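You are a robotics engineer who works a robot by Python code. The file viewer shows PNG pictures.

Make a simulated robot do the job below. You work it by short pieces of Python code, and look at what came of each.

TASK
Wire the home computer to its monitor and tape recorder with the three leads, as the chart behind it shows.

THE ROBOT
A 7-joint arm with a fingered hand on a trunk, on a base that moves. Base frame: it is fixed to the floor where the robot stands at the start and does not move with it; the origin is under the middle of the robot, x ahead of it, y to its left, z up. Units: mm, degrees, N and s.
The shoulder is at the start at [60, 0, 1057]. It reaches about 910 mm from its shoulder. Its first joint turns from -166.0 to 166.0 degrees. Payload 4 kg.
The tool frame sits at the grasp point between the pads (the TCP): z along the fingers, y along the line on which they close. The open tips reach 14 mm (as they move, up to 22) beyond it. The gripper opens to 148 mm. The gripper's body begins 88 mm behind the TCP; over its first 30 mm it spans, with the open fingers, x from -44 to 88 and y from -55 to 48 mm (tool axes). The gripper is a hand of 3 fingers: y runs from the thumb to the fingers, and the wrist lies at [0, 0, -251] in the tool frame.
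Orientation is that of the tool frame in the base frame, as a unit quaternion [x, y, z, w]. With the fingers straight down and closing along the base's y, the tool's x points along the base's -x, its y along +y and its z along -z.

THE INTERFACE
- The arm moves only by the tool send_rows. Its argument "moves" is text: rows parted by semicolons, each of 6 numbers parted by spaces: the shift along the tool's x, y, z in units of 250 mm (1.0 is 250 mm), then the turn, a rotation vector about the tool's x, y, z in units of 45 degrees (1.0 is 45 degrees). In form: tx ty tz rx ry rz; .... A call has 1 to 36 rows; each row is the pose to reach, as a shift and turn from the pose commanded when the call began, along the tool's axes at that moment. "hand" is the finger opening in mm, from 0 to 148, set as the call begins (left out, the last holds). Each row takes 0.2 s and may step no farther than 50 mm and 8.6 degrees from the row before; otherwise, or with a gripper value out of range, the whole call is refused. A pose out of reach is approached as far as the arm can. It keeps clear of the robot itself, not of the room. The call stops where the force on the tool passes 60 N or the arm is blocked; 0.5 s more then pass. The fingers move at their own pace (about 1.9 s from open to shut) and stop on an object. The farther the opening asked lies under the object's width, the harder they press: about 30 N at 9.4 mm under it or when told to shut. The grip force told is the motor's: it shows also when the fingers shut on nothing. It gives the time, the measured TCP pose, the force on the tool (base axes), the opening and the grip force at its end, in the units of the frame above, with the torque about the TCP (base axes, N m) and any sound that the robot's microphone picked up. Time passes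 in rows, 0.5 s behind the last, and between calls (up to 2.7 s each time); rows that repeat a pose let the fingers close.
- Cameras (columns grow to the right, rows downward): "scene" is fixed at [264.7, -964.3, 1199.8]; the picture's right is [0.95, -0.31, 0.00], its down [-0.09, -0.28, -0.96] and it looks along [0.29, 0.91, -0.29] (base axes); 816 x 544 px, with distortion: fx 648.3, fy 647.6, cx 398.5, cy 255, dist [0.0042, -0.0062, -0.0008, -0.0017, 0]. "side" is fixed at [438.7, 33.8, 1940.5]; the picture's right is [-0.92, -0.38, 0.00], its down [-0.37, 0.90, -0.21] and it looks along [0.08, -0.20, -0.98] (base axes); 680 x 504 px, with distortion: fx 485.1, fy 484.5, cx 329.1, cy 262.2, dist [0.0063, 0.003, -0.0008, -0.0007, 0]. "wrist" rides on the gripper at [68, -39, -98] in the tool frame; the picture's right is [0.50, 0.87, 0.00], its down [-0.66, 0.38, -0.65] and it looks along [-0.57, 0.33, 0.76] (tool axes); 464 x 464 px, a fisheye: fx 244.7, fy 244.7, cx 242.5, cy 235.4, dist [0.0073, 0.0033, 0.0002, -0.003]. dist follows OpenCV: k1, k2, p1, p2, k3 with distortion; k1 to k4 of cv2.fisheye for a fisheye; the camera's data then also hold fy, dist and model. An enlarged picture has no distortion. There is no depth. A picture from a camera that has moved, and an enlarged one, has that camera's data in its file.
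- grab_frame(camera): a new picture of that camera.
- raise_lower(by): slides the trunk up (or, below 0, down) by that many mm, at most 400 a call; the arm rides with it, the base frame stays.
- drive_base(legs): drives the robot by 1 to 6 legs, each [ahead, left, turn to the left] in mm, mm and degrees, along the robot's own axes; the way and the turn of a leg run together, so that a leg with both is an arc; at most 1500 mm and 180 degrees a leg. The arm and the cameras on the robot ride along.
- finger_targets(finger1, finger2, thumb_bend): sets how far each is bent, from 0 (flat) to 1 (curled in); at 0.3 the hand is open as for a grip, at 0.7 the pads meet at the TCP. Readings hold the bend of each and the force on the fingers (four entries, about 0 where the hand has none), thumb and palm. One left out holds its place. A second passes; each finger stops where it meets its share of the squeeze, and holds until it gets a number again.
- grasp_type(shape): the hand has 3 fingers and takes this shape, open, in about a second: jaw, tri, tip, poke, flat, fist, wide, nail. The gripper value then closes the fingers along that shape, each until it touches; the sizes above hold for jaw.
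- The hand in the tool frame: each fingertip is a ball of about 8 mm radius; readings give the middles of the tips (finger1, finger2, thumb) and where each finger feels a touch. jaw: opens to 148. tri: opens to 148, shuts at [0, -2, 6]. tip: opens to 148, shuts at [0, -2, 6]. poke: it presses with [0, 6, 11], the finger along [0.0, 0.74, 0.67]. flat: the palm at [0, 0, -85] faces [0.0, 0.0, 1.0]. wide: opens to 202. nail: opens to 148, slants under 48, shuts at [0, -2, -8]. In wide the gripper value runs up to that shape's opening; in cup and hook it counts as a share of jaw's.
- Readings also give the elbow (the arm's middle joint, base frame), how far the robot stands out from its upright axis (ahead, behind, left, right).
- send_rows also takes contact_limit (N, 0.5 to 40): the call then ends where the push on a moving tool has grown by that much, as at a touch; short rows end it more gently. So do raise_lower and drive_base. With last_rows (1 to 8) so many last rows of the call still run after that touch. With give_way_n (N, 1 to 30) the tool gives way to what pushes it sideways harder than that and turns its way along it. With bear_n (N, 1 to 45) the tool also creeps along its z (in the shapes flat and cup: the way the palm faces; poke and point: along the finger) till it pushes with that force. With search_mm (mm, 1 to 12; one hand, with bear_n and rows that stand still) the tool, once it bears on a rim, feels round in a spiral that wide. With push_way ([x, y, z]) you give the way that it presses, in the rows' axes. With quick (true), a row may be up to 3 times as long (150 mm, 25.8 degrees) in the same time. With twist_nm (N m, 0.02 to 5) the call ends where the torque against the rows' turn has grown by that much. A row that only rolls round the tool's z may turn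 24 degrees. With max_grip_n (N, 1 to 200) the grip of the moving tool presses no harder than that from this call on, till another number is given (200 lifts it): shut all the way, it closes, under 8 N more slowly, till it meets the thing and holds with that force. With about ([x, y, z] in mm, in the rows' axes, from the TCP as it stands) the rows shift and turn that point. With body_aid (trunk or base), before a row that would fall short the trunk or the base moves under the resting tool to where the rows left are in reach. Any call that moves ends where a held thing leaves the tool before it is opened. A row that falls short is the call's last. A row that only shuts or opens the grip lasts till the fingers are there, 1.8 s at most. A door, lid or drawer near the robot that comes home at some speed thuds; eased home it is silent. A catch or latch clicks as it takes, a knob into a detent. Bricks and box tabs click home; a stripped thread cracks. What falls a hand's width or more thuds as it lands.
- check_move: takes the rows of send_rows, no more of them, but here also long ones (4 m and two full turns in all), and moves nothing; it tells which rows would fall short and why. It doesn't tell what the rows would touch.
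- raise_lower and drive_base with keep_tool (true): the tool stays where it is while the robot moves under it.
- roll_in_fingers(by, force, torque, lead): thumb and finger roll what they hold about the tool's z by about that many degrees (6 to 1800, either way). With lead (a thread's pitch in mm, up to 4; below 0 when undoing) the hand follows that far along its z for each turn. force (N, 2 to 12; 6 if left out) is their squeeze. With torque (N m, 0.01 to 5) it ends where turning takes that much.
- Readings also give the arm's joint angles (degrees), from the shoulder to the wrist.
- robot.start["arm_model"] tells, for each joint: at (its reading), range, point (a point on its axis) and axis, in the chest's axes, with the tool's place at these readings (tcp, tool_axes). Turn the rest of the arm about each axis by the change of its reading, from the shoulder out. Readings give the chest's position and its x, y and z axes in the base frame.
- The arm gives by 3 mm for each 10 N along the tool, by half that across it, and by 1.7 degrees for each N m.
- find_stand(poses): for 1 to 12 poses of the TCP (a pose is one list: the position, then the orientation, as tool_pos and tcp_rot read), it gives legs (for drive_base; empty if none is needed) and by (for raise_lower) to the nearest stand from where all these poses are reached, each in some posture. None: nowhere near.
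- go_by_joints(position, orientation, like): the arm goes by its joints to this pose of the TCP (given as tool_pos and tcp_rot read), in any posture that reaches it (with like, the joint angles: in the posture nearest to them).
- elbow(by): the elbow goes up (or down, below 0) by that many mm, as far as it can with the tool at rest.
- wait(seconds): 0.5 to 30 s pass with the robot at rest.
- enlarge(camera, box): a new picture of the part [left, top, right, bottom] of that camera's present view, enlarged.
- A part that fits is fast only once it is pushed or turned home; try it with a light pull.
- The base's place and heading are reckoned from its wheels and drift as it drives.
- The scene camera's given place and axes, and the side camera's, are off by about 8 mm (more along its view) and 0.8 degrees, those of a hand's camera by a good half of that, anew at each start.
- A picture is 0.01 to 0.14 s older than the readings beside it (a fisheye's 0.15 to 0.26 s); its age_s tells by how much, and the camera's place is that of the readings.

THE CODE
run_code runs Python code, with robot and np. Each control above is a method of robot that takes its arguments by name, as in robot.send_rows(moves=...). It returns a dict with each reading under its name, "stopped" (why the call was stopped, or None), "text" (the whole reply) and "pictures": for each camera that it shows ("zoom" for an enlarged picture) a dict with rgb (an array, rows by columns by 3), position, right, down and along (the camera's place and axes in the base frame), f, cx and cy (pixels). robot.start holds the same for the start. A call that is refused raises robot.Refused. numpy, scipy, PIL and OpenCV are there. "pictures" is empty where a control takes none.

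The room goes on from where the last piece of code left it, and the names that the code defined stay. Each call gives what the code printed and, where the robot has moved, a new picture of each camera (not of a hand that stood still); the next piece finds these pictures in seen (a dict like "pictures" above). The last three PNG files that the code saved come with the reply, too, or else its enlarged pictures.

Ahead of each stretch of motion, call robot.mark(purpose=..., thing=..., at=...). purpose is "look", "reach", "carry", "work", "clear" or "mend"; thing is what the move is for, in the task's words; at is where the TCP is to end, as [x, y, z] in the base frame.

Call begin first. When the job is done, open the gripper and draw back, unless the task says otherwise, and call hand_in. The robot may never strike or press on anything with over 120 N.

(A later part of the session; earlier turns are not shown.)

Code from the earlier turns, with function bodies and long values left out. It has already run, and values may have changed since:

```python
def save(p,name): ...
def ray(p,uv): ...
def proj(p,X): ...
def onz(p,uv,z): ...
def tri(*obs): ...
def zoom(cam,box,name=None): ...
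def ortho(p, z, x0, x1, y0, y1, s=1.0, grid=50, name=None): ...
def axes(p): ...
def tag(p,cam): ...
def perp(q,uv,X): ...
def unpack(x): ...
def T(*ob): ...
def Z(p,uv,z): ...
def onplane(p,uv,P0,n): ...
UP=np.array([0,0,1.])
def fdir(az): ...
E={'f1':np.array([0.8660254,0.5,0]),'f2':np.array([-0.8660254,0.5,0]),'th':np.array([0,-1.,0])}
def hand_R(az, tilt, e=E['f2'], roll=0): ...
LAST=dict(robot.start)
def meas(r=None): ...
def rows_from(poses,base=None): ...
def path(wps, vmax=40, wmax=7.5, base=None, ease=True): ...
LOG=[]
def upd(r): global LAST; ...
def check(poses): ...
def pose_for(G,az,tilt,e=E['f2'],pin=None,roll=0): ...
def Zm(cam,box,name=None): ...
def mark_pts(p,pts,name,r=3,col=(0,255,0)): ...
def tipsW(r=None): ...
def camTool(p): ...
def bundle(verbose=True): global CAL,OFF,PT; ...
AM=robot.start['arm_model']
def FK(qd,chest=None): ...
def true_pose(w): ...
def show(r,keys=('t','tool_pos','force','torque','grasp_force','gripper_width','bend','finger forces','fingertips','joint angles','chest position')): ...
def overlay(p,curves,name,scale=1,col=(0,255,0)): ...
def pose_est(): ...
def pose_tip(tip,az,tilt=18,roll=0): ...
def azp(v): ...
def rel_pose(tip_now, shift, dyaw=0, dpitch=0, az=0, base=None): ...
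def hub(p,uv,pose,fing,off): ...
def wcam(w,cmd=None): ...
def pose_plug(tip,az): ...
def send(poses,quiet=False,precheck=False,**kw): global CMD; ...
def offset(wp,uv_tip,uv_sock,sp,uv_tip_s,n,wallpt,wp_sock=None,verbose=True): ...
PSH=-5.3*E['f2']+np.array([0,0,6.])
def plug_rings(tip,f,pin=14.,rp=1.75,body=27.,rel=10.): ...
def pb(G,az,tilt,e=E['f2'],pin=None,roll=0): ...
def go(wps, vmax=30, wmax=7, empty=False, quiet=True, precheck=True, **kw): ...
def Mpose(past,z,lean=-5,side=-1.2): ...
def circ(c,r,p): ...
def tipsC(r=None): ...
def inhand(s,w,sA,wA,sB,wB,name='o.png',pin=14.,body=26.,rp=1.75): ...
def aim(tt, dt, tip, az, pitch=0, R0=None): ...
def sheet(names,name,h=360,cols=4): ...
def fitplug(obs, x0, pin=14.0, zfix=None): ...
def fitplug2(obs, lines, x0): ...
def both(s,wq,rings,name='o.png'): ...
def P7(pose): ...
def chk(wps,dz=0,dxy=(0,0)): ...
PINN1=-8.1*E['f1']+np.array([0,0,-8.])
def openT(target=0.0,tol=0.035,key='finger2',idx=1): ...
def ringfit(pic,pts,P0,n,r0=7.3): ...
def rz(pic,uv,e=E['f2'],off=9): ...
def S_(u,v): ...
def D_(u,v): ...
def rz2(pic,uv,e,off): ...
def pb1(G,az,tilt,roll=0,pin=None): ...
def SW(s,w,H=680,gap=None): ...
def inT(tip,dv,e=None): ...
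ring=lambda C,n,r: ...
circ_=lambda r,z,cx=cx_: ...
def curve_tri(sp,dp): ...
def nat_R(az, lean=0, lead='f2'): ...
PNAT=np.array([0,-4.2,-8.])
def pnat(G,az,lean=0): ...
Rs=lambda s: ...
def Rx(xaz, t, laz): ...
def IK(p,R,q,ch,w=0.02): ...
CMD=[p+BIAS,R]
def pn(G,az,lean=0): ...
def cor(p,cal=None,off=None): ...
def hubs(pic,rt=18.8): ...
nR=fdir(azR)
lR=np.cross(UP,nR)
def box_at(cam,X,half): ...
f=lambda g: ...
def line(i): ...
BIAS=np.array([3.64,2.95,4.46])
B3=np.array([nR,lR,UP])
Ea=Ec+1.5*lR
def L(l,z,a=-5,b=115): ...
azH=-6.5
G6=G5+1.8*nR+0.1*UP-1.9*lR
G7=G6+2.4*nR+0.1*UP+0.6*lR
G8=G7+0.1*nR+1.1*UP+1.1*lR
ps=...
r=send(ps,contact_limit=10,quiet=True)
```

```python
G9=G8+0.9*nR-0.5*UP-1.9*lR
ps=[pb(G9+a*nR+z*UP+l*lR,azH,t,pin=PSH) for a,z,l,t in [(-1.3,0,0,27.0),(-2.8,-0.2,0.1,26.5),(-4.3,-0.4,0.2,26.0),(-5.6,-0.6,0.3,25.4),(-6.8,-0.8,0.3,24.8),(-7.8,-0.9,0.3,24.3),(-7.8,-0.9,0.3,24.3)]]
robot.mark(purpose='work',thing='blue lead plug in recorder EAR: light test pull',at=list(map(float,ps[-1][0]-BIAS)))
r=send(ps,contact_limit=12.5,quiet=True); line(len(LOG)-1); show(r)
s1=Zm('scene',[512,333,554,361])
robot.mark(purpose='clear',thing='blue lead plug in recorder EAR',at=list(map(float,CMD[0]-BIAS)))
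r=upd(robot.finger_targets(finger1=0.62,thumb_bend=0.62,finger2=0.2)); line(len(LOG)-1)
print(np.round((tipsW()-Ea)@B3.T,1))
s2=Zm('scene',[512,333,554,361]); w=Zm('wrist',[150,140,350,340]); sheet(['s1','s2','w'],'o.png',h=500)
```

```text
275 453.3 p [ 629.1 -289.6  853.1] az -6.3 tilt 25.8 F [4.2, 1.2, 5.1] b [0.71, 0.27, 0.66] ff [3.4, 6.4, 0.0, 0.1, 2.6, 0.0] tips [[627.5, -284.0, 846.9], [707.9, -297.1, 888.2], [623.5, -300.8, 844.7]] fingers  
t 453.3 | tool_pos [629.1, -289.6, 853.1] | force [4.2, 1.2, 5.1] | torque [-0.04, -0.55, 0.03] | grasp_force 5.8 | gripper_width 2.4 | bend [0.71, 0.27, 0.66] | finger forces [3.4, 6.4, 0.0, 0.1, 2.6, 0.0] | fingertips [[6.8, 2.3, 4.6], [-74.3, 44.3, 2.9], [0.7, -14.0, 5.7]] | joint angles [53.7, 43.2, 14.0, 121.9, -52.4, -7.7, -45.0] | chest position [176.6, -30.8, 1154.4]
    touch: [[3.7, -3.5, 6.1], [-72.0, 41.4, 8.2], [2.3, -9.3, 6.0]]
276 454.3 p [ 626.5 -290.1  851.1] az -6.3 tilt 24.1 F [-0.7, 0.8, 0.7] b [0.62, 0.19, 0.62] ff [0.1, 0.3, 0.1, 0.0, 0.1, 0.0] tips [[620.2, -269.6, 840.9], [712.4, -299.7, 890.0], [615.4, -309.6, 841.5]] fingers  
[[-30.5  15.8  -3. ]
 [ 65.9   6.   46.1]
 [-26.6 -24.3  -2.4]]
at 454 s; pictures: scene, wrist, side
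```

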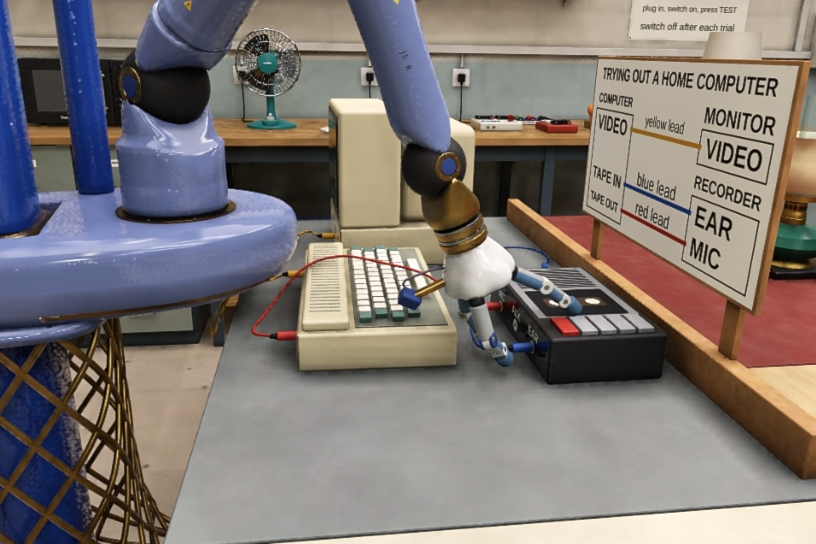

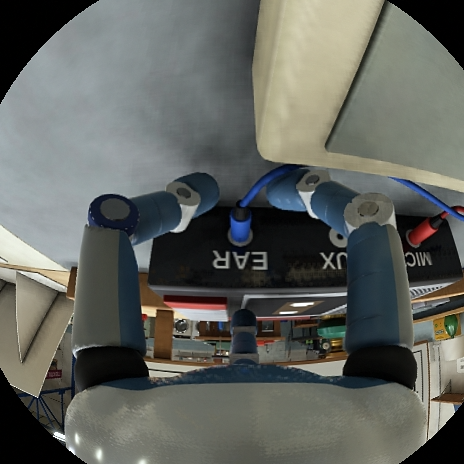

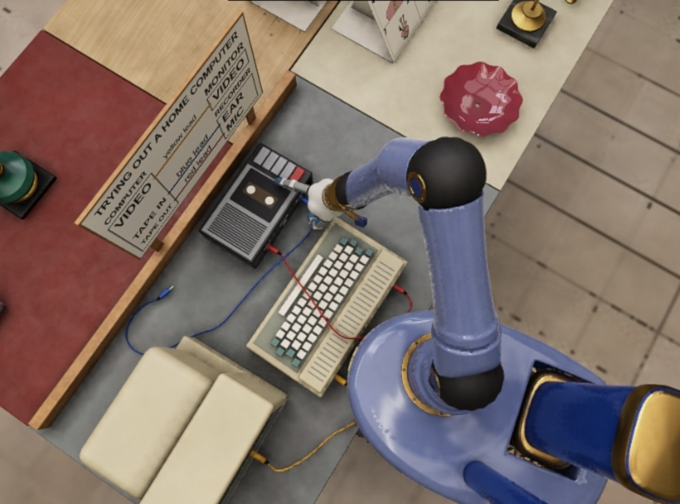

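View /workdir/runs/start0/o.png

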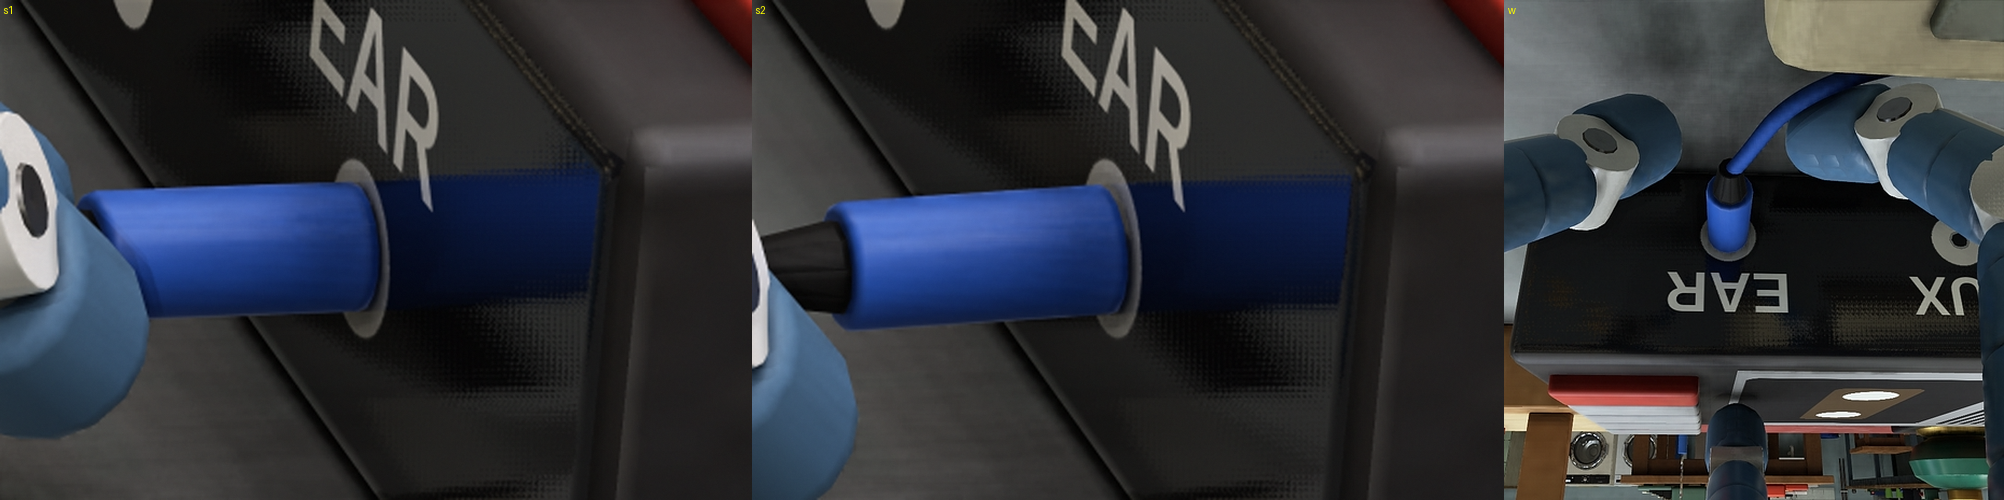

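```python
print(PINN1)
dA=Zm('side',[115,265,215,365]); sA=Zm('scene',[490,225,580,285])
sheet(['sA','dA'],'o.png',h=680)
for i in (40,59,150,167,176,200,205,213,220,225,230,235,240): 
    l=LOG[i]; print(i,l['t'],l['tool_pos'],l['robot x, y, heading'],l['chest position'],l['joint angles'],l['shape'])
```

```text
[-7.01 -4.05 -8.  ]
40 66.1 [279.2, -380.1, 866.0] [0.7, 0.9, -0.1] [-0.6, 0.6, 1058.5] [2.2, 39.0, -56.2, 122.1, 26.8, 23.6, -21.3] fingers
59 95.9 [344.5, -184.1, 851.7] [-120.6, -0.3, 0.2] [-120.8, 0.7, 1057.9] [43.4, 25.3, 17.7, 126.2, -6.2, 10.1, -72.2] fingers
150 252.0 [650.3, -478.7, 823.2] [17.4, -108.5, 0.1] [20.5, -110.9, 1058.2] [40.9, 56.3, 10.7, 70.9, -6.2, 30.4, -69.8] fingers
167 279.2 [409.5, 55.9, 841.5] [17.4, -108.5, 0.1] [20.3, -110.7, 1058.2] [-27.9, 19.7, 9.8, 140.1, -81.3, 19.0, 60.6] fingers
176 292.6 [396.1, 51.6, 849.0] [17.3, -108.5, 0.1] [18.3, -112.4, 1058.1] [-33.8, 18.5, 10.2, 146.4, -101.8, 27.4, 89.0] fingers
200 327.6 [618.2, -405.3, 822.5] [17.4, -108.5, 0.1] [19.1, -111.8, 1058.1] [32.5, 46.1, 3.5, 91.3, 3.4, 19.0, 48.3] fingers
205 336.5 [606.7, -420.6, 833.1] [17.4, -108.5, 0.1] [19.9, -111.7, 1058.0] [33.5, 42.3, 2.6, 101.0, 10.4, 4.1, 44.9] nail
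213 356.4 [496.3, 277.7, 845.7] [17.2, -108.5, 0.1] [18.1, -112.2, 1058.9] [-24.2, 58.8, 50.0, 94.9, 87.0, -72.9, 7.0] nail
220 369.9 [697.3, -60.9, 1064.3] [176.1, -31.5, 0.3] [176.4, -32.1, 1154.8] [8.9, 23.2, 5.9, 97.7, -2.9, 59.2, 3.5] nail
225 378.1 [827.1, 42.7, 817.8] [175.8, -31.6, 0.3] [176.2, -31.7, 1153.9] [-4.5, 67.3, 4.2, 63.1, -5.2, 49.8, 15.0] nail
230 388.9 [745.3, -43.4, 826.0] [175.7, -31.6, 0.3] [176.2, -31.6, 1153.9] [-26.1, 55.1, -22.6, 102.7, -14.3, 17.0, 24.8] nail
235 398.0 [614.6, -281.1, 906.4] [175.8, -31.6, 0.3] [176.3, -31.8, 1153.9] [66.1, 35.5, 28.9, 126.0, -51.9, 3.0, -44.6] fingers
240 402.9 [614.6, -281.1, 906.4] [175.8, -31.6, 0.3] [176.3, -31.8, 1153.9] [66.1, 35.5, 28.9, 126.0, -51.9, 3.0, -44.6] fingers
at 454 s; pictures: o.png
```

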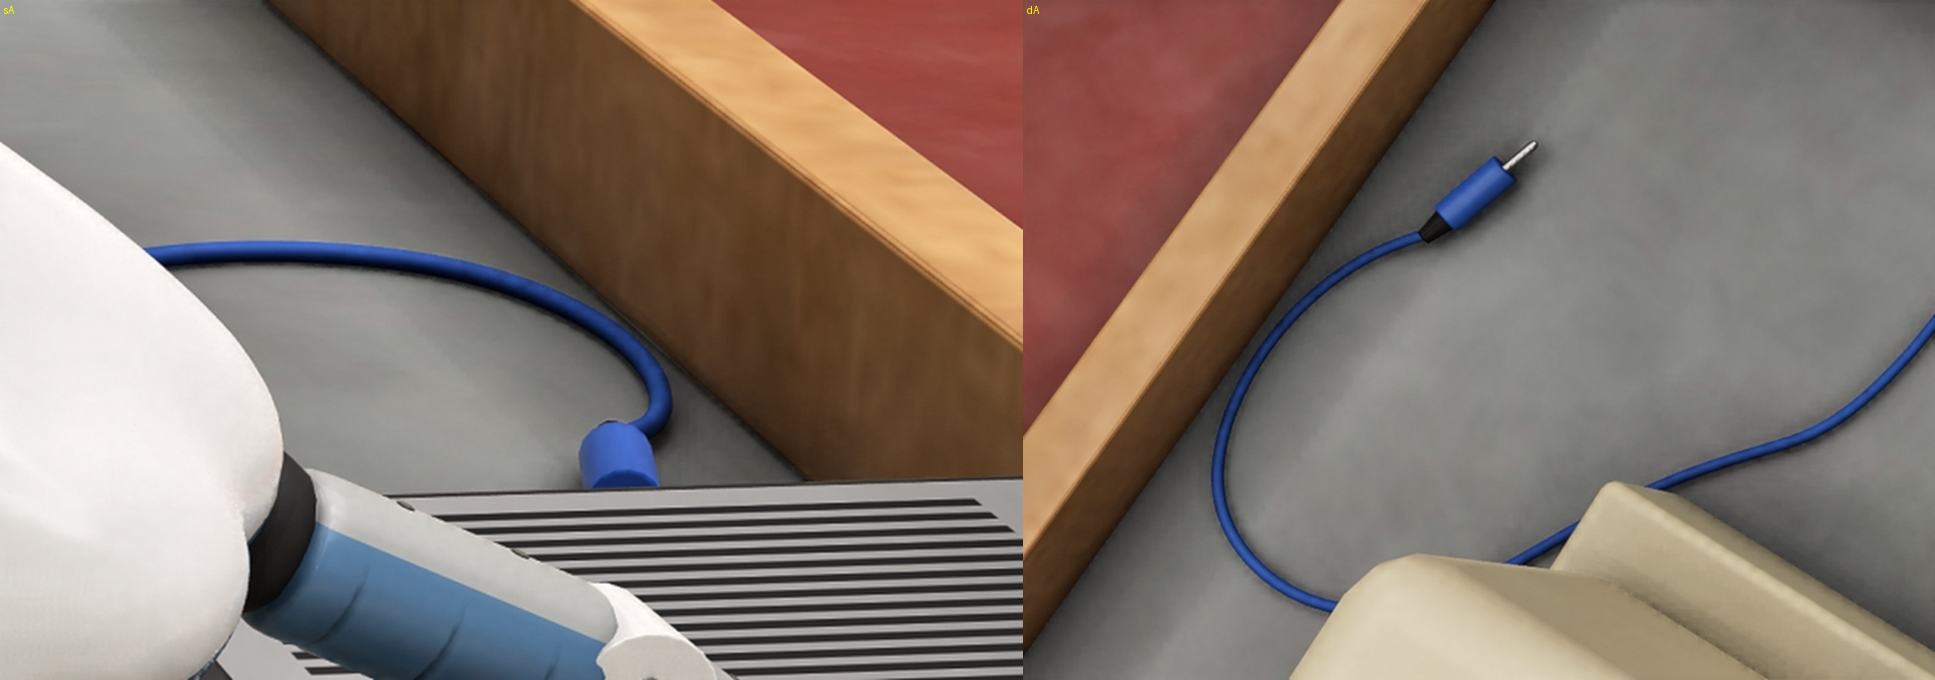

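```python
FIX=np.array([0.6,10.2,-1.2])
a,b=SW(sA,dA)
tipA=Z(*b(1536,144),826); faceA=Z(*b(1506,168),826); shA=Z(*b(1443,219),826); relA=Z(*b(1424,236),826)
print(tipA,faceA,shA,relA,azp(tipA-relA), 'tri face',T(a(621,486),b(1506,168)))
cord=[relA]+[Z(*b(*uv),822) for uv in [(1350,266),(1280,325),(1230,410),(1217,480),(1240,550),(1290,593),(1338,607),(1510,563),(1580,525),(1655,487),(1740,455),(1810,436),(1880,378),(1934,320)]]
print(np.array(cord)); cl=np.sum(np.linalg.norm(np.diff(np.array(cord),axis=0),axis=1)); print('len so far',cl)
print('rail foot',Z(*b(1492,0),820),Z(*b(1025,650),820),'plinth',Z(*b(1615,483),899))
for i in list(range(196,219))+list(range(220,236)):
    l=LOG[i]; p,R=meas(l); print(i,l['t'],p,'x az %.0f'%azp(R[:,0])[0],'z',np.round(R[:,2],2),'F',l['force'],'w',l['gripper_width'],'ff',l['finger forces'][:2],l['finger forces'][4],l['fingertips'],(l.get('stopped') or '')[:40],'SNAP' if 'snap' in l['text'] else '')
print(PNAT)
```

```text
[851.   14.3 826. ] [856.8  25.7 826. ] [869.   49.8 826. ] [872.4  57.5 826. ] (np.float64(-116.35), np.float64(0.0)) tri face (array([857. ,  25.7, 825.9]), array([0.1, 0.1]))
[[872.4  57.5 826. ]
 [892.9  76.4 822. ]
 [905.9 103.6 822. ]
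 [908.4 135.8 822. ]
 [901.7 158.5 822. ]
 [883.7 176.4 822. ]
 [861.6 182.8 822. ]
 [844.5 180.8 822. ]
 [797.4 145.9 822. ]
 [781.2 125.6 822. ]
 [763.2 104.6 822. ]
 [741.2  84.  822. ]
 [722.   69.2 822. ]
 [708.2  42.5 822. ]
 [699.5  17.6 822. ]]
len so far 402.95428950956637
rail foot [890.  -25.9 820. ] [936.2 233.5 820. ] plinth [753.  104.4 899. ]
196 323.9 [ 619.4 -404.2  826.2] x az 10 z [ 0.38 -0.15 -0.91] F [0.4, -0.6, 5.0] w 16.3 ff [4.5, 0.0] 0.3 [[14.3, 8.1, -8.8], [-14.0, 7.6, -8.0], [0.4, -16.5, -8.2]]  
197 324.5 [ 619.5 -404.6  826. ] x az 11 z [ 0.38 -0.15 -0.91] F [-0.1, 0.6, 10.7] w 16.6 ff [10.5, 0.1] 0.7 [[14.3, 8.1, -8.8], [-14.0, 7.6, -8.0], [0.4, -16.5, -8.2]]  
198 325.3 [ 619.5 -404.1  826.1] x az 11 z [ 0.38 -0.15 -0.91] F [2.1, -0.9, 11.6] w 13.7 ff [11.3, 0.8] 0.7 [[13.7, 7.9, -8.8], [-11.4, 6.2, -8.5], [0.4, -16.5, -8.2]]  
199 326.2 [ 618.4 -404.8  822.6] x az 11 z [ 0.38 -0.15 -0.91] F [0.4, 1.0, 5.6] w 11.0 ff [8.1, 12.2] 13.9 [[3.8, 1.4, -17.1], [-8.3, 8.0, -8.9], [-0.1, -13.6, -8.8]]  
200 327.6 [ 618.2 -405.3  822.5] x az 11 z [ 0.38 -0.15 -0.91] F [0.5, 0.1, 5.0] w 11.3 ff [4.9, 14.4] 14.9 [[15.0, 8.7, -12.4], [-6.2, 7.4, -9.1], [-0.5, -12.8, -10.3]]  
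201 329.5 [ 613.3 -399.7  862.3] x az 17 z [ 0.64 -0.26 -0.72] F [-0.1, 0.2, 0.0] w 39.1 ff [0.0, 13.6] 13.0 [[39.3, 23.2, -1.4], [-5.1, 8.2, -10.0], [-0.5, -12.8, -10.3]]  
202 330.8 [ 611.  -401.   862.8] x az 20 z [ 0.71 -0.28 -0.65] F [-0.8, -0.3, -1.1] w 51.2 ff [0.0, 5.9] 5.5 [[50.0, 29.4, -1.8], [-5.1, 8.2, -10.0], [0.7, -14.0, -10.0]]  
203 332.8 [ 611.7 -424.1  831. ] x az 2 z [ 0.32 -0.18 -0.93] F [0.2, 0.1, 0.3] w 62.1 ff [0.0, 5.7] 5.5 [[59.9, 34.3, -2.4], [-5.1, 8.2, -10.0], [0.7, -14.0, -10.0]]  
204 334.8 [ 610.6 -424.   823.5] x az 2 z [ 0.32 -0.18 -0.93] F [0.2, 0.6, 1.3] w 64.8 ff [0.0, 5.2] 6.6 [[62.2, 34.8, -3.3], [-5.1, 8.2, -10.0], [0.7, -14.0, -10.0]] stopped in row 5: the force on the tool  
205 336.5 [ 606.7 -420.6  833.1] x az 7 z [ 0.48 -0.25 -0.84] F [0.8, -0.7, -0.2] w 25.1 ff [0.0, 0.1] 0.0 [[18.0, 11.8, -8.3], [-14.3, 8.2, -9.7], [-0.2, -20.7, -9.0]]  
206 338.4 [ 604.2 -417.2  828.1] x az 9 z [ 0.49 -0.23 -0.84] F [-0.5, -0.2, 1.1] w 21.9 ff [0.1, 0.2] 0.8 [[17.0, 9.1, -7.6], [-16.7, 8.7, -7.5], [1.0, -18.8, -8.1]] stopped in row 7: the force on the tool  
207 340.6 [ 602.2 -416.5  825.1] x az 9 z [ 0.49 -0.23 -0.84] F [0.1, -0.4, 2.8] w 7.3 ff [4.2, 6.7] 7.1 [[8.3, 5.1, -10.6], [-8.3, 6.5, -8.0], [-0.8, -12.5, -8.8]]  
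208 342.0 [ 602.6 -416.6  854.8] x az 12 z [ 0.6  -0.28 -0.75] F [-1.4, 0.6, -0.7] w 3.9 ff [0.0, 6.1] 4.8 [[4.8, 2.9, -10.5], [-8.6, 6.1, -7.1], [-0.6, -11.1, -7.4]]  
209 349.6 [462.3 281.5 850. ] x az 24 z [ 0.64 -0.15 -0.76] F [0.3, 0.1, 0.0] w 2.2 ff [0.0, 8.3] 7.0 [[4.8, 2.9, -10.5], [-8.6, 6.1, -7.1], [-0.7, -9.8, -8.2]]  
210 351.1 [483.  276.6 843.9] x az 24 z [ 0.62 -0.15 -0.77] F [-0.7, 0.1, 0.0] w 2.2 ff [0.0, 8.3] 6.9 [[4.8, 2.9, -10.5], [-8.6, 6.1, -7.1], [-0.7, -9.8, -8.2]]  
211 353.5 [488.9 277.5 843.5] x az 24 z [ 0.62 -0.15 -0.77] F [0.6, -0.5, -0.2] w 2.0 ff [8.4, 8.5] 7.2 [[4.8, 2.9, -10.5], [-8.6, 6.1, -7.1], [-0.7, -9.8, -8.2]] stopped in row 9: the force on the tool  
212 355.4 [494.3 279.1 845.3] x az 24 z [ 0.62 -0.15 -0.77] F [-8.0, 0.7, 0.6] w 2.3 ff [0.1, 11.1] 9.3 [[5.2, 1.6, -11.6], [-7.2, 5.6, -6.7], [-0.7, -9.8, -8.2]]  
213 356.4 [496.3 277.7 845.7] x az 24 z [ 0.62 -0.14 -0.77] F [-15.4, 1.4, 0.6] w 2.9 ff [7.7, 12.6] 12.7 [[4.4, 3.0, -11.5], [-8.5, 5.3, -7.2], [0.0, -10.6, -8.2]]  SNAP
214 357.5 [494.4 276.2 847.2] x az 23 z [ 0.62 -0.15 -0.77] F [3.3, 0.1, -1.2] w 2.2 ff [0.0, 8.6] 7.3 [[5.2, 3.4, -11.1], [-8.1, 6.1, -7.2], [0.0, -10.5, -8.4]]  
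215 359.2 [481.5 279.3 846.4] x az 23 z [ 0.62 -0.15 -0.77] F [-0.1, 0.8, -0.5] w 7.9 ff [0.0, 0.0] 0.0 [[9.6, 6.0, -7.6], [-10.9, 5.8, -8.2], [0.7, -12.3, -7.7]]  
216 361.7 [450.8  26.9 976.1] x az 52 z [ 0.65  0.11 -0.75] F [0.5, 0.8, 0.7] w 21.3 ff [0.1, 0.0] 0.0 [[15.9, 10.7, -7.9], [-17.1, 8.5, -8.6], [0.1, -18.8, -7.5]]  
217 363.7 [ 549.2 -130.4  993.2] x az 68 z [ 0.62  0.09 -0.78] F [0.1, -0.3, 0.0] w 21.3 ff [0.0, 0.1] 0.0 [[15.9, 10.7, -7.9], [-17.1, 8.5, -8.6], [0.1, -18.8, -7.5]]  
218 365.3 [ 550.3 -130.5 1088. ] x az 68 z [ 0.62  0.09 -0.78] F [-0.1, 0.0, 0.1] w 21.3 ff [0.0, 0.0] 0.0 [[15.9, 10.7, -7.9], [-17.1, 8.5, -8.6], [0.1, -18.8, -7.5]]  
220 369.9 [ 697.3  -60.9 1064.3] x az 85 z [ 0. -0. -1.] F [0.9, -0.1, 0.6] w 21.5 ff [0.0, 0.0] 0.0 [[15.9, 10.7, -7.9], [-17.1, 8.5, -8.6], [0.1, -18.8, -7.5]]  
221 372.4 [823.2  39.2 864. ] x az 85 z [-0. -0. -1.] F [-0.1, 0.4, 0.1] w 21.5 ff [0.0, 0.0] 0.1 [[15.9, 10.7, -7.9], [-17.1, 8.5, -8.6], [0.1, -18.8, -7.5]]  
222 373.9 [827.5  48.2 825.3] x az 85 z [ 0. -0. -1.] F [0.6, 0.5, -0.3] w 21.5 ff [0.0, 0.0] 0.1 [[15.9, 10.7, -7.9], [-17.1, 8.5, -8.6], [0.1, -18.8, -7.5]]  
223 375.5 [825.9  46.7 820.3] x az 85 z [ 0. -0. -1.] F [0.1, -0.2, 0.4] w 21.7 ff [0.0, 0.5] 0.7 [[15.9, 10.7, -7.9], [-15.9, 8.8, -8.3], [0.1, -18.8, -7.5]] stopped in row 6: the force on the tool  
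224 376.4 [825.8  43.2 819.3] x az 85 z [ 0. -0. -1.] F [-0.3, 0.1, 0.6] w 22.2 ff [0.0, 0.0] 0.4 [[15.9, 10.7, -7.9], [-16.6, 9.7, -8.0], [0.1, -18.8, -7.5]]  
225 378.1 [827.1  42.7 817.8] x az 85 z [ 0. -0. -1.] F [0.1, -0.9, 1.6] w 15.3 ff [4.6, 3.1] 8.0 [[11.4, 6.6, -9.4], [-11.2, 6.3, -10.6], [-0.1, -14.6, -8.9]]  
226 380.9 [745. -29. 824.] x az 145 z [-0.  0. -1.] F [0.1, -0.1, -0.4] w 14.1 ff [3.2, 2.6] 4.7 [[11.6, 7.9, -9.7], [-8.9, 6.7, -10.5], [-0.1, -14.6, -8.9]]  
227 382.5 [745.2 -28.8 819.5] x az 145 z [ 0.  0. -1.] F [-0.7, -0.9, 1.2] w 13.6 ff [4.4, 3.2] 6.8 [[11.6, 7.9, -9.7], [-8.9, 6.7, -10.5], [0.0, -14.7, -7.7]] stopped in row 5: the force on the tool  
228 384.5 [746.1 -29.1 834.8] x az 145 z [ 0.  0. -1.] F [-0.8, 0.0, 0.5] w 24.1 ff [0.0, 0.1] 0.0 [[17.0, 9.4, -8.5], [-17.1, 9.8, -8.8], [1.0, -19.7, -7.7]]  
229 387.1 [746.5 -37.6 831.5] x az 91 z [ 0.22 -0.34 -0.91] F [-0.8, 0.3, -0.4] w 24.1 ff [0.0, 0.0] 0.0 [[17.0, 9.4, -8.5], [-17.1, 9.8, -8.8], [1.0, -19.7, -7.7]]  
230 388.9 [745.3 -43.4 826. ] x az 91 z [ 0.22 -0.34 -0.91] F [-0.3, 1.1, 2.4] w 23.7 ff [0.6, 0.0] 1.3 [[17.0, 9.4, -8.5], [-17.1, 9.8, -8.8], [1.0, -19.7, -7.7]] stopped in row 7: the force on the tool  
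231 390.5 [743.9 -42.  825.5] x az 91 z [ 0.22 -0.34 -0.91] F [0.7, -1.1, 2.1] w 12.7 ff [4.9, 7.8] 6.2 [[11.0, 6.7, -9.1], [-11.1, 6.8, -8.8], [0.1, -14.4, -8.5]]  
232 391.9 [744.  -41.8 824.1] x az 91 z [ 0.22 -0.34 -0.91] F [0.0, 0.7, 0.5] w 7.9 ff [5.6, 0.1] 6.2 [[10.5, 7.0, -9.4], [-24.9, 15.7, -2.5], [-0.3, -12.6, -8.4]]  
233 395.7 [ 614.6 -281.3  906.1] x az 140 z [ 0.41 -0.06 -0.91] F [-0.9, -0.1, -0.3] w 7.8 ff [5.8, 0.0] 6.0 [[10.5, 7.0, -9.4], [-29.0, 16.9, -1.5], [-0.3, -12.6, -8.4]]  
234 396.9 [ 614.6 -281.   906.4] x az 139 z [ 0.41 -0.06 -0.91] F [0.3, 0.5, -0.9] w 7.9 ff [5.8, 0.1] 6.2 [[10.5, 7.0, -9.4], [-45.7, 25.9, 2.5], [0.1, -14.3, -9.6]]  
235 398.0 [ 614.6 -281.1  906.4] x az 139 z [ 0.41 -0.06 -0.91] F [0.7, 0.8, 0.2] w 8.0 ff [5.9, 0.1] 6.1 [[10.5, 7.0, -9.4], [-61.4, 35.0, 0.8], [0.1, -14.3, -9.6]]  
[ 0.  -4.2 -8. ]
at 454 s; pictures: none, as the robot has not moved
```

```python
wp=tag(robot.grab_frame(camera='wrist')['pictures']['wrist'],'wrist'); wp['tool']=meas()
p,R=meas()
def tplane(pic,uv,n,off):
    p,R=pic['tool']; X=onplane(pic,uv,p+R@(np.array(n)*off),R@np.array(n)); return np.round(R.T@(X-p),1)
for nm,uvs in [('nail grip',[(105,210),(183,202)]),('jaw .62',[(113,209),(183,193)]),('jaw .69',[(144,219),(212,200)])]:
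    print(nm,[tplane(wp,uv,[1,0,0.],9) for uv in uvs])
seen_=set()
for i,l in enumerate(LOG):
    if l.get('shape')=='nail' and max(l['finger forces'])<0.4:
        k=round(l['gripper_width']/3)
        if k not in seen_: seen_.add(k); print(i,l['gripper_width'],l['bend'],l['fingertips'])
print(AM)
```

```text
nail grip [array([  9. , -57.1, -40.1]), array([  9. , -33.4, -18.7])]
jaw .62 [array([  9. , -55. , -38.2]), array([  9. , -34.7, -12.9])]
jaw .69 [array([  9. , -44. , -36.7]), array([  9. , -21.8,  -8.5])]
31 144.9 [0.31, 0.29, 0.31] [[70.0, 40.9, 6.8], [-72.5, 42.6, 5.8], [0.3, -81.1, 7.5]]
32 23.4 [0.69, 0.69, 0.57] [[17.1, 9.9, -8.0], [-16.3, 10.0, -7.7], [0.0, -19.5, -8.1]]
99 132.0 [0.35, 0.29, 0.35] [[62.6, 36.0, 7.3], [-71.6, 42.3, 6.0], [0.5, -75.4, 6.2]]
187 19.3 [0.7, 0.7, 0.58] [[15.3, 9.7, -7.6], [-16.4, 9.3, -7.7], [-0.2, -17.8, -8.4]]
215 7.9 [0.73, 0.73, 0.61] [[9.6, 6.0, -7.6], [-10.9, 5.8, -8.2], [0.7, -12.3, -7.7]]
216 21.3 [0.7, 0.7, 0.57] [[15.9, 10.7, -7.9], [-17.1, 8.5, -8.6], [0.1, -18.8, -7.5]]
{'at': [-10.87, -30.64, -56.92, 110.63, -25.31, 87.55, -130.83], 'range': [[-164.0, 164.0], [-84.0, 118.0], [-147.0, 147.0], [2.0, 147.0], [-164.0, 164.0], [-115.0, 115.0], [-172.0, 172.0]], 'point': [[60.1, 0.0, -161.7], [60.1, 0.0, 0.2], [9.5, -9.7, 87.1], [-85.8, -59.2, 300.0], [-16.7, -139.5, 328.5], [149.5, -283.2, 319.1], [149.5, -283.2, 249.1]], 'axis': [[-0.0001, 0.0, -1.0], [-0.1886, 0.9821, 0.0], [-0.5005, -0.0961, 0.8604], [0.6051, 0.672, 0.427], [0.7558, -0.6534, -0.0428], [0.6539, 0.7565, -0.0001], [-0.0001, 0.0, -1.0]], 'slides': [False, False, False, False, False, False, False], 'tcp': [149.5, -283.2, 68.4], 'tool_axes': [[-1.0, 0.0001, 0.0001], [0.0001, 1.0, 0.0], [-0.0001, 0.0, -1.0]]}
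at 454 s; pictures: none, as the robot has not moved
```

```python
fA=(tipA-relA)/np.linalg.norm(tipA-relA); nA=np.cross(UP,fA)   # toward the rail
print(nA)
ftT=np.array(LAST['fingertips'][1]); print(ftT)
def pT(tip,az=10,tilt=-7):
    R=hand_R(az,tilt,E['f2']); return np.array(tip,float)-R@ftT+BIAS,R
T0=faceA-20*fA+17*nA; T0[2]=829; print(T0)
p0,R0=CMD[0].copy(),CMD[1].copy()
W1=(p0+7*nR+25*UP,R0); W2=(p0+14*nR+72*UP+6*lR,hand_R(-5,21,E['f2']))
W3=(np.array([700,-150,945.]),hand_R(2,9,E['f2'])); W4=pT(T0+np.array([-22,-22,72])); W5=pT(T0+np.array([-1,0,28]))
for W in (W1,W2,W3,W4,W5): print(np.round(W[0]-BIAS,0),np.round(np.array(LAST['fingertips'])@W[1].T+W[0]-BIAS,0).tolist())
pa=path([W1,W2,W3,W4,W5],vmax=32,wmax=6); print(len(pa)); print(robot.check_move(moves=rows_from(pa))['text'][:300])
```

```text
[ 0.9  -0.44  0.  ]
[-82.1  47.3  -0.2]
[880.91  36.08 829.  ]
[ 635. -292.  875.] [[628.0, -271.0, 865.0], [720.0, -301.0, 914.0], [624.0, -311.0, 865.0]]
[ 643. -287.  922.] [[635.0, -267.0, 912.0], [731.0, -295.0, 956.0], [632.0, -307.0, 913.0]]
[ 696. -153.  941.] [[685.0, -134.0, 933.0], [790.0, -150.0, 956.0], [686.0, -174.0, 934.0]]
[766.  -2. 912.] [[750.0, 15.0, 908.0], [859.0, 14.0, 901.0], [757.0, -25.0, 909.0]]
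[787.  20. 868.] [[771.0, 37.0, 864.0], [880.0, 36.0, 857.0], [778.0, -3.0, 865.0]]
16
every row is in reach
fingertips at the last pose, as now bent (base frame): [[770.0, 38.0, 864.0], [879.0, 36.0, 857.0], [778.0, -1.0, 864.0]]
at 454 s; pictures: scene, wrist, side
```

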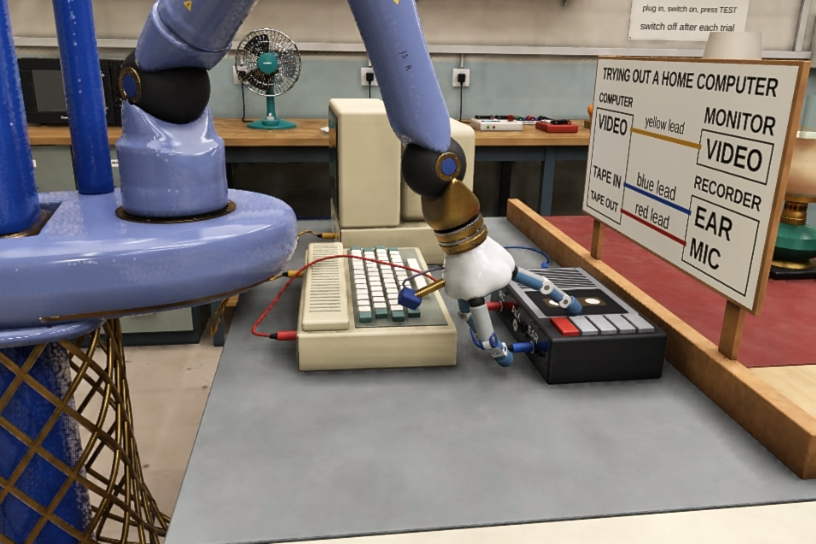

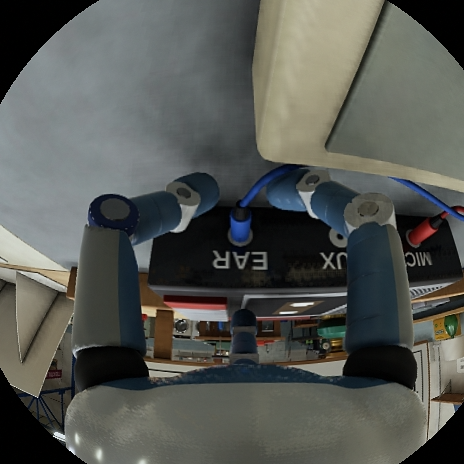

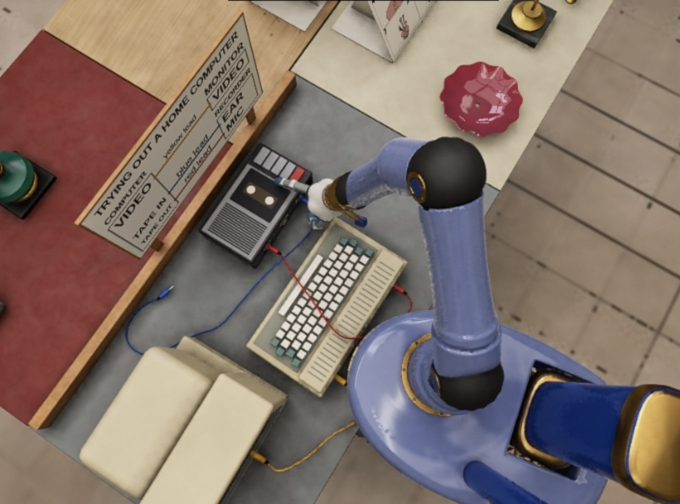

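```python
robot.mark(purpose='reach',thing='blue lead: free plug beside the rail',at=list(map(float,W5[0]-BIAS)))
pa=path([W1],vmax=12,wmax=6,ease=False)+path([W2,W3,W4,W5],vmax=32,wmax=6,base=W1)[1:]
r=send(pa,quiet=True); line(len(LOG)-1); show(r)
print('bias',CMD[0]-meas()[0])
sA=Zm('scene',[480,205,600,285]); dA=Zm('side',[125,255,215,335]); wA=Zm('wrist',[150,200,350,400])
sheet(['sA','wA','dA'],'o.png',h=560)
```

```text
277 458.3 p [788.2  20.6 866.5] az 10.3 tilt -7.4 F [0.1, -0.2, 0.0] b [0.62, 0.2, 0.62] ff [0.0, 0.0, 0.0, 0.0, 0.1, 0.1] tips [[772.3, 37.7, 862.3], [879.4, 37.4, 854.4], [779.5, -1.9, 862.9]] fingers  
t 458.3 | tool_pos [788.2, 20.6, 866.5] | force [0.1, -0.2, 0.0] | torque [-0.02, -0.03, -0.01] | grasp_force 0.1 | gripper_width 24.6 | bend [0.62, 0.2, 0.62] | finger forces [0.0, 0.0, 0.0, 0.0, 0.1, 0.1] | fingertips [[20.2, 11.1, 5.7], [-80.8, 47.0, 0.1], [0.1, -23.8, 5.2]] | joint angles [16.2, 67.5, 41.0, 68.4, -42.1, 66.6, -41.9] | chest position [176.3, -32.6, 1153.5]
bias [2.7  2.18 6.31]
at 458 s; pictures: scene, wrist, side
```

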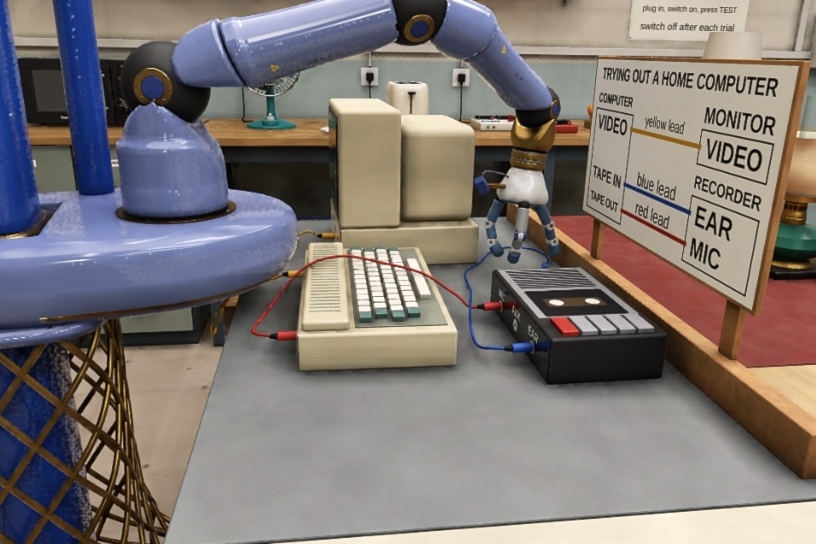

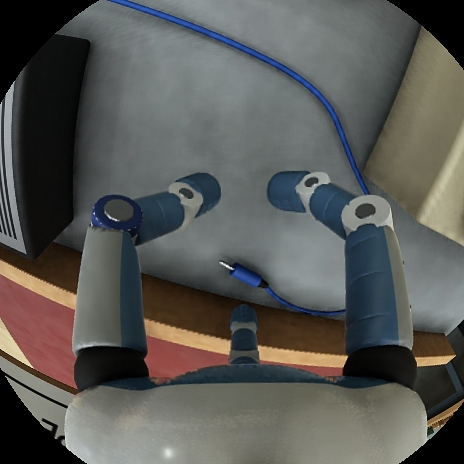

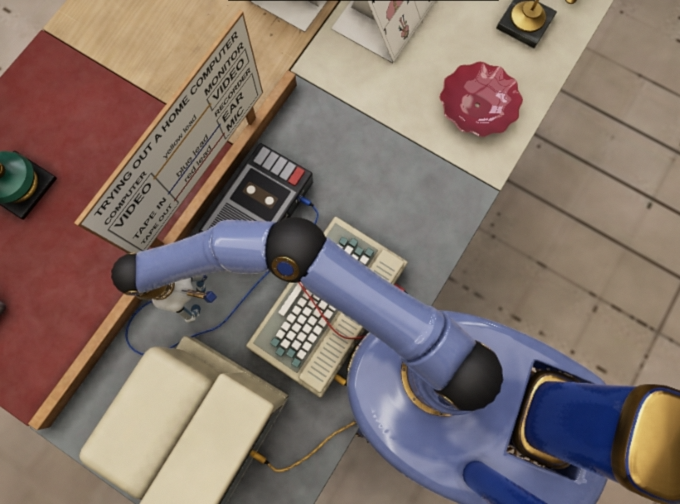

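View /workdir/runs/start0/o.png

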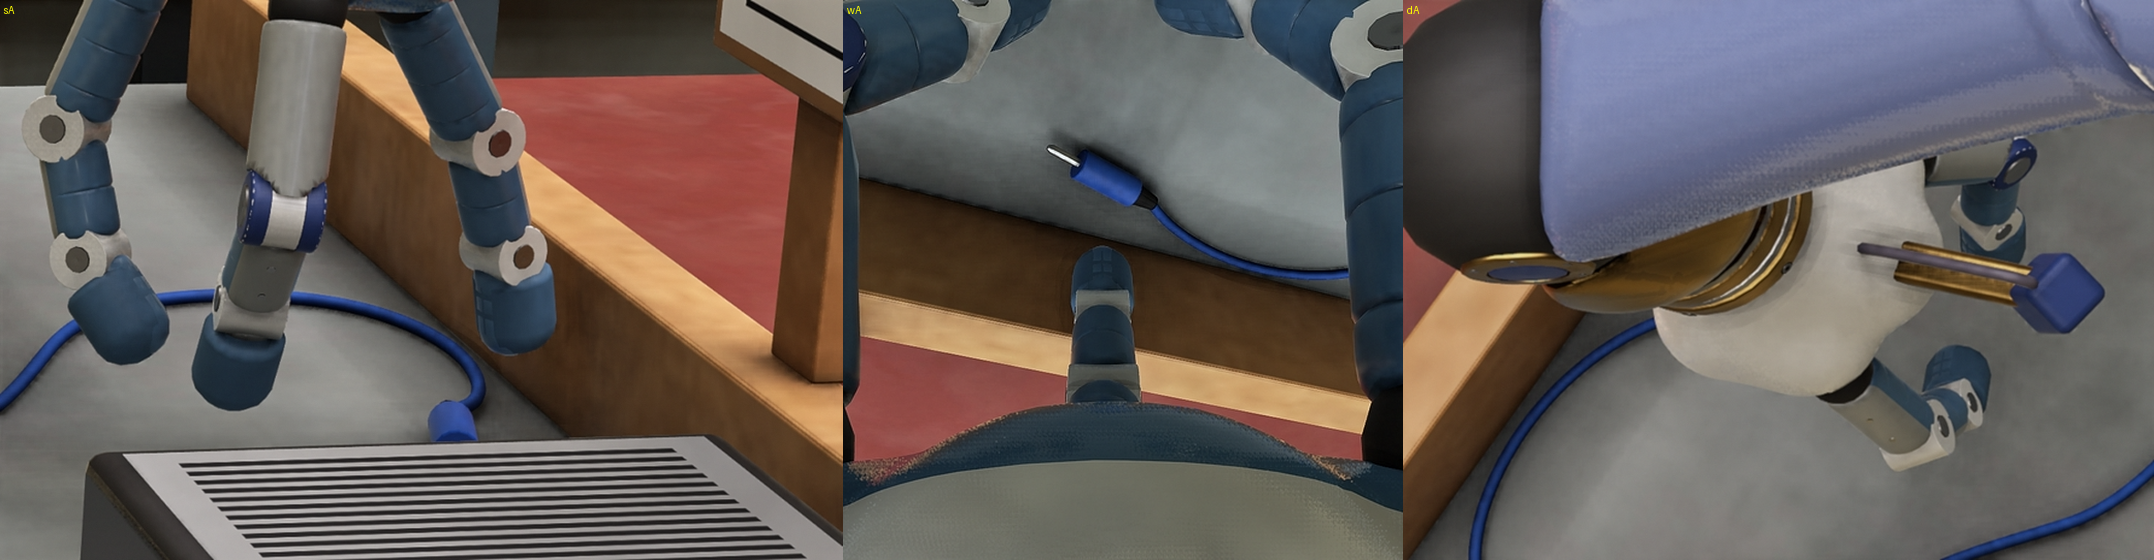

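```python
sA=Zm('scene',[520,228,580,278]); wA=Zm('wrist',[200,240,300,340])
tw=tipsW()[1]
th_=np.linspace(0,2*np.pi,25); circ=lambda C,r:C+r*np.stack([np.cos(th_),np.sin(th_),0*th_],1)
both(sA,wA,plug_rings(tipA,fA)+[np.array([tw]),circ(np.array([tw[0],tw[1],829]),9),np.array([[890,-25.9,820],[936.2,233.5,820]])*1.0],'o2.png')
```

```text
at 458 s; pictures: o2.png
```

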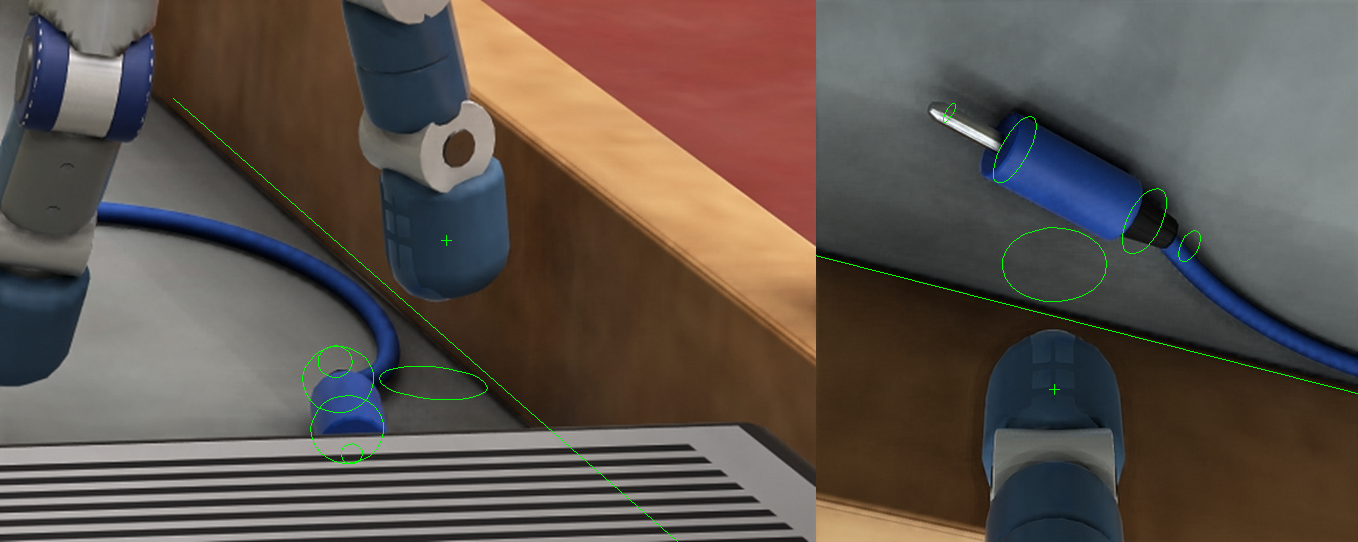

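```python
BIAS=np.array([2.7,2.8,5.3])
p0,R0=CMD[0].copy(),CMD[1].copy(); tw=p0-BIAS+R0@ftT; print(tw)
D0=p0+np.array([2.0,0.5,830-tw[2]]); u=fdir(173)
robot.mark(purpose='work',thing='blue lead: draw the free plug away from the rail',at=list(map(float,D0+46*u-BIAS)))
ps=[(p0+(D0-p0)*k,R0) for k in (0.18,0.4,0.62,0.82,0.95,1.0)]+[(D0+k*u,R0) for k in (3,8,13,18,23,28,33,38,42.5,45,46)]
r=send(ps,contact_limit=3,quiet=True); line(len(LOG)-1); show(r)
sA=Zm('scene',[480,218,570,288]); wA=Zm('wrist',[170,220,330,380]); sheet(['sA','wA'],'o.png',h=680)
```

```text
[880.85  36.23 856.16]
278 462.3 p [741.   26.9 842. ] az 10.3 tilt -7.4 F [0.1, -1.0, -0.6] b [0.62, 0.2, 0.62] ff [0.0, 0.1, 0.0, 0.0, 0.1, 0.1] tips [[725.1, 44.0, 837.8], [832.2, 43.7, 829.9], [732.3, 4.4, 838.4]] fingers  
t 462.3 | tool_pos [741.0, 26.9, 842.0] | force [0.1, -1.0, -0.6] | torque [-0.01, -0.02, -0.06] | grasp_force 0.5 | gripper_width 24.6 | bend [0.62, 0.2, 0.62] | finger forces [0.0, 0.1, 0.0, 0.0, 0.1, 0.1] | fingertips [[20.2, 11.1, 5.7], [-80.8, 47.0, 0.1], [0.1, -23.8, 5.2]] | joint angles [18.8, 64.9, 40.4, 82.3, -45.0, 57.9, -35.1] | chest position [176.7, -30.2, 1156.4]
at 462 s; pictures: scene, wrist, side, o.png
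```

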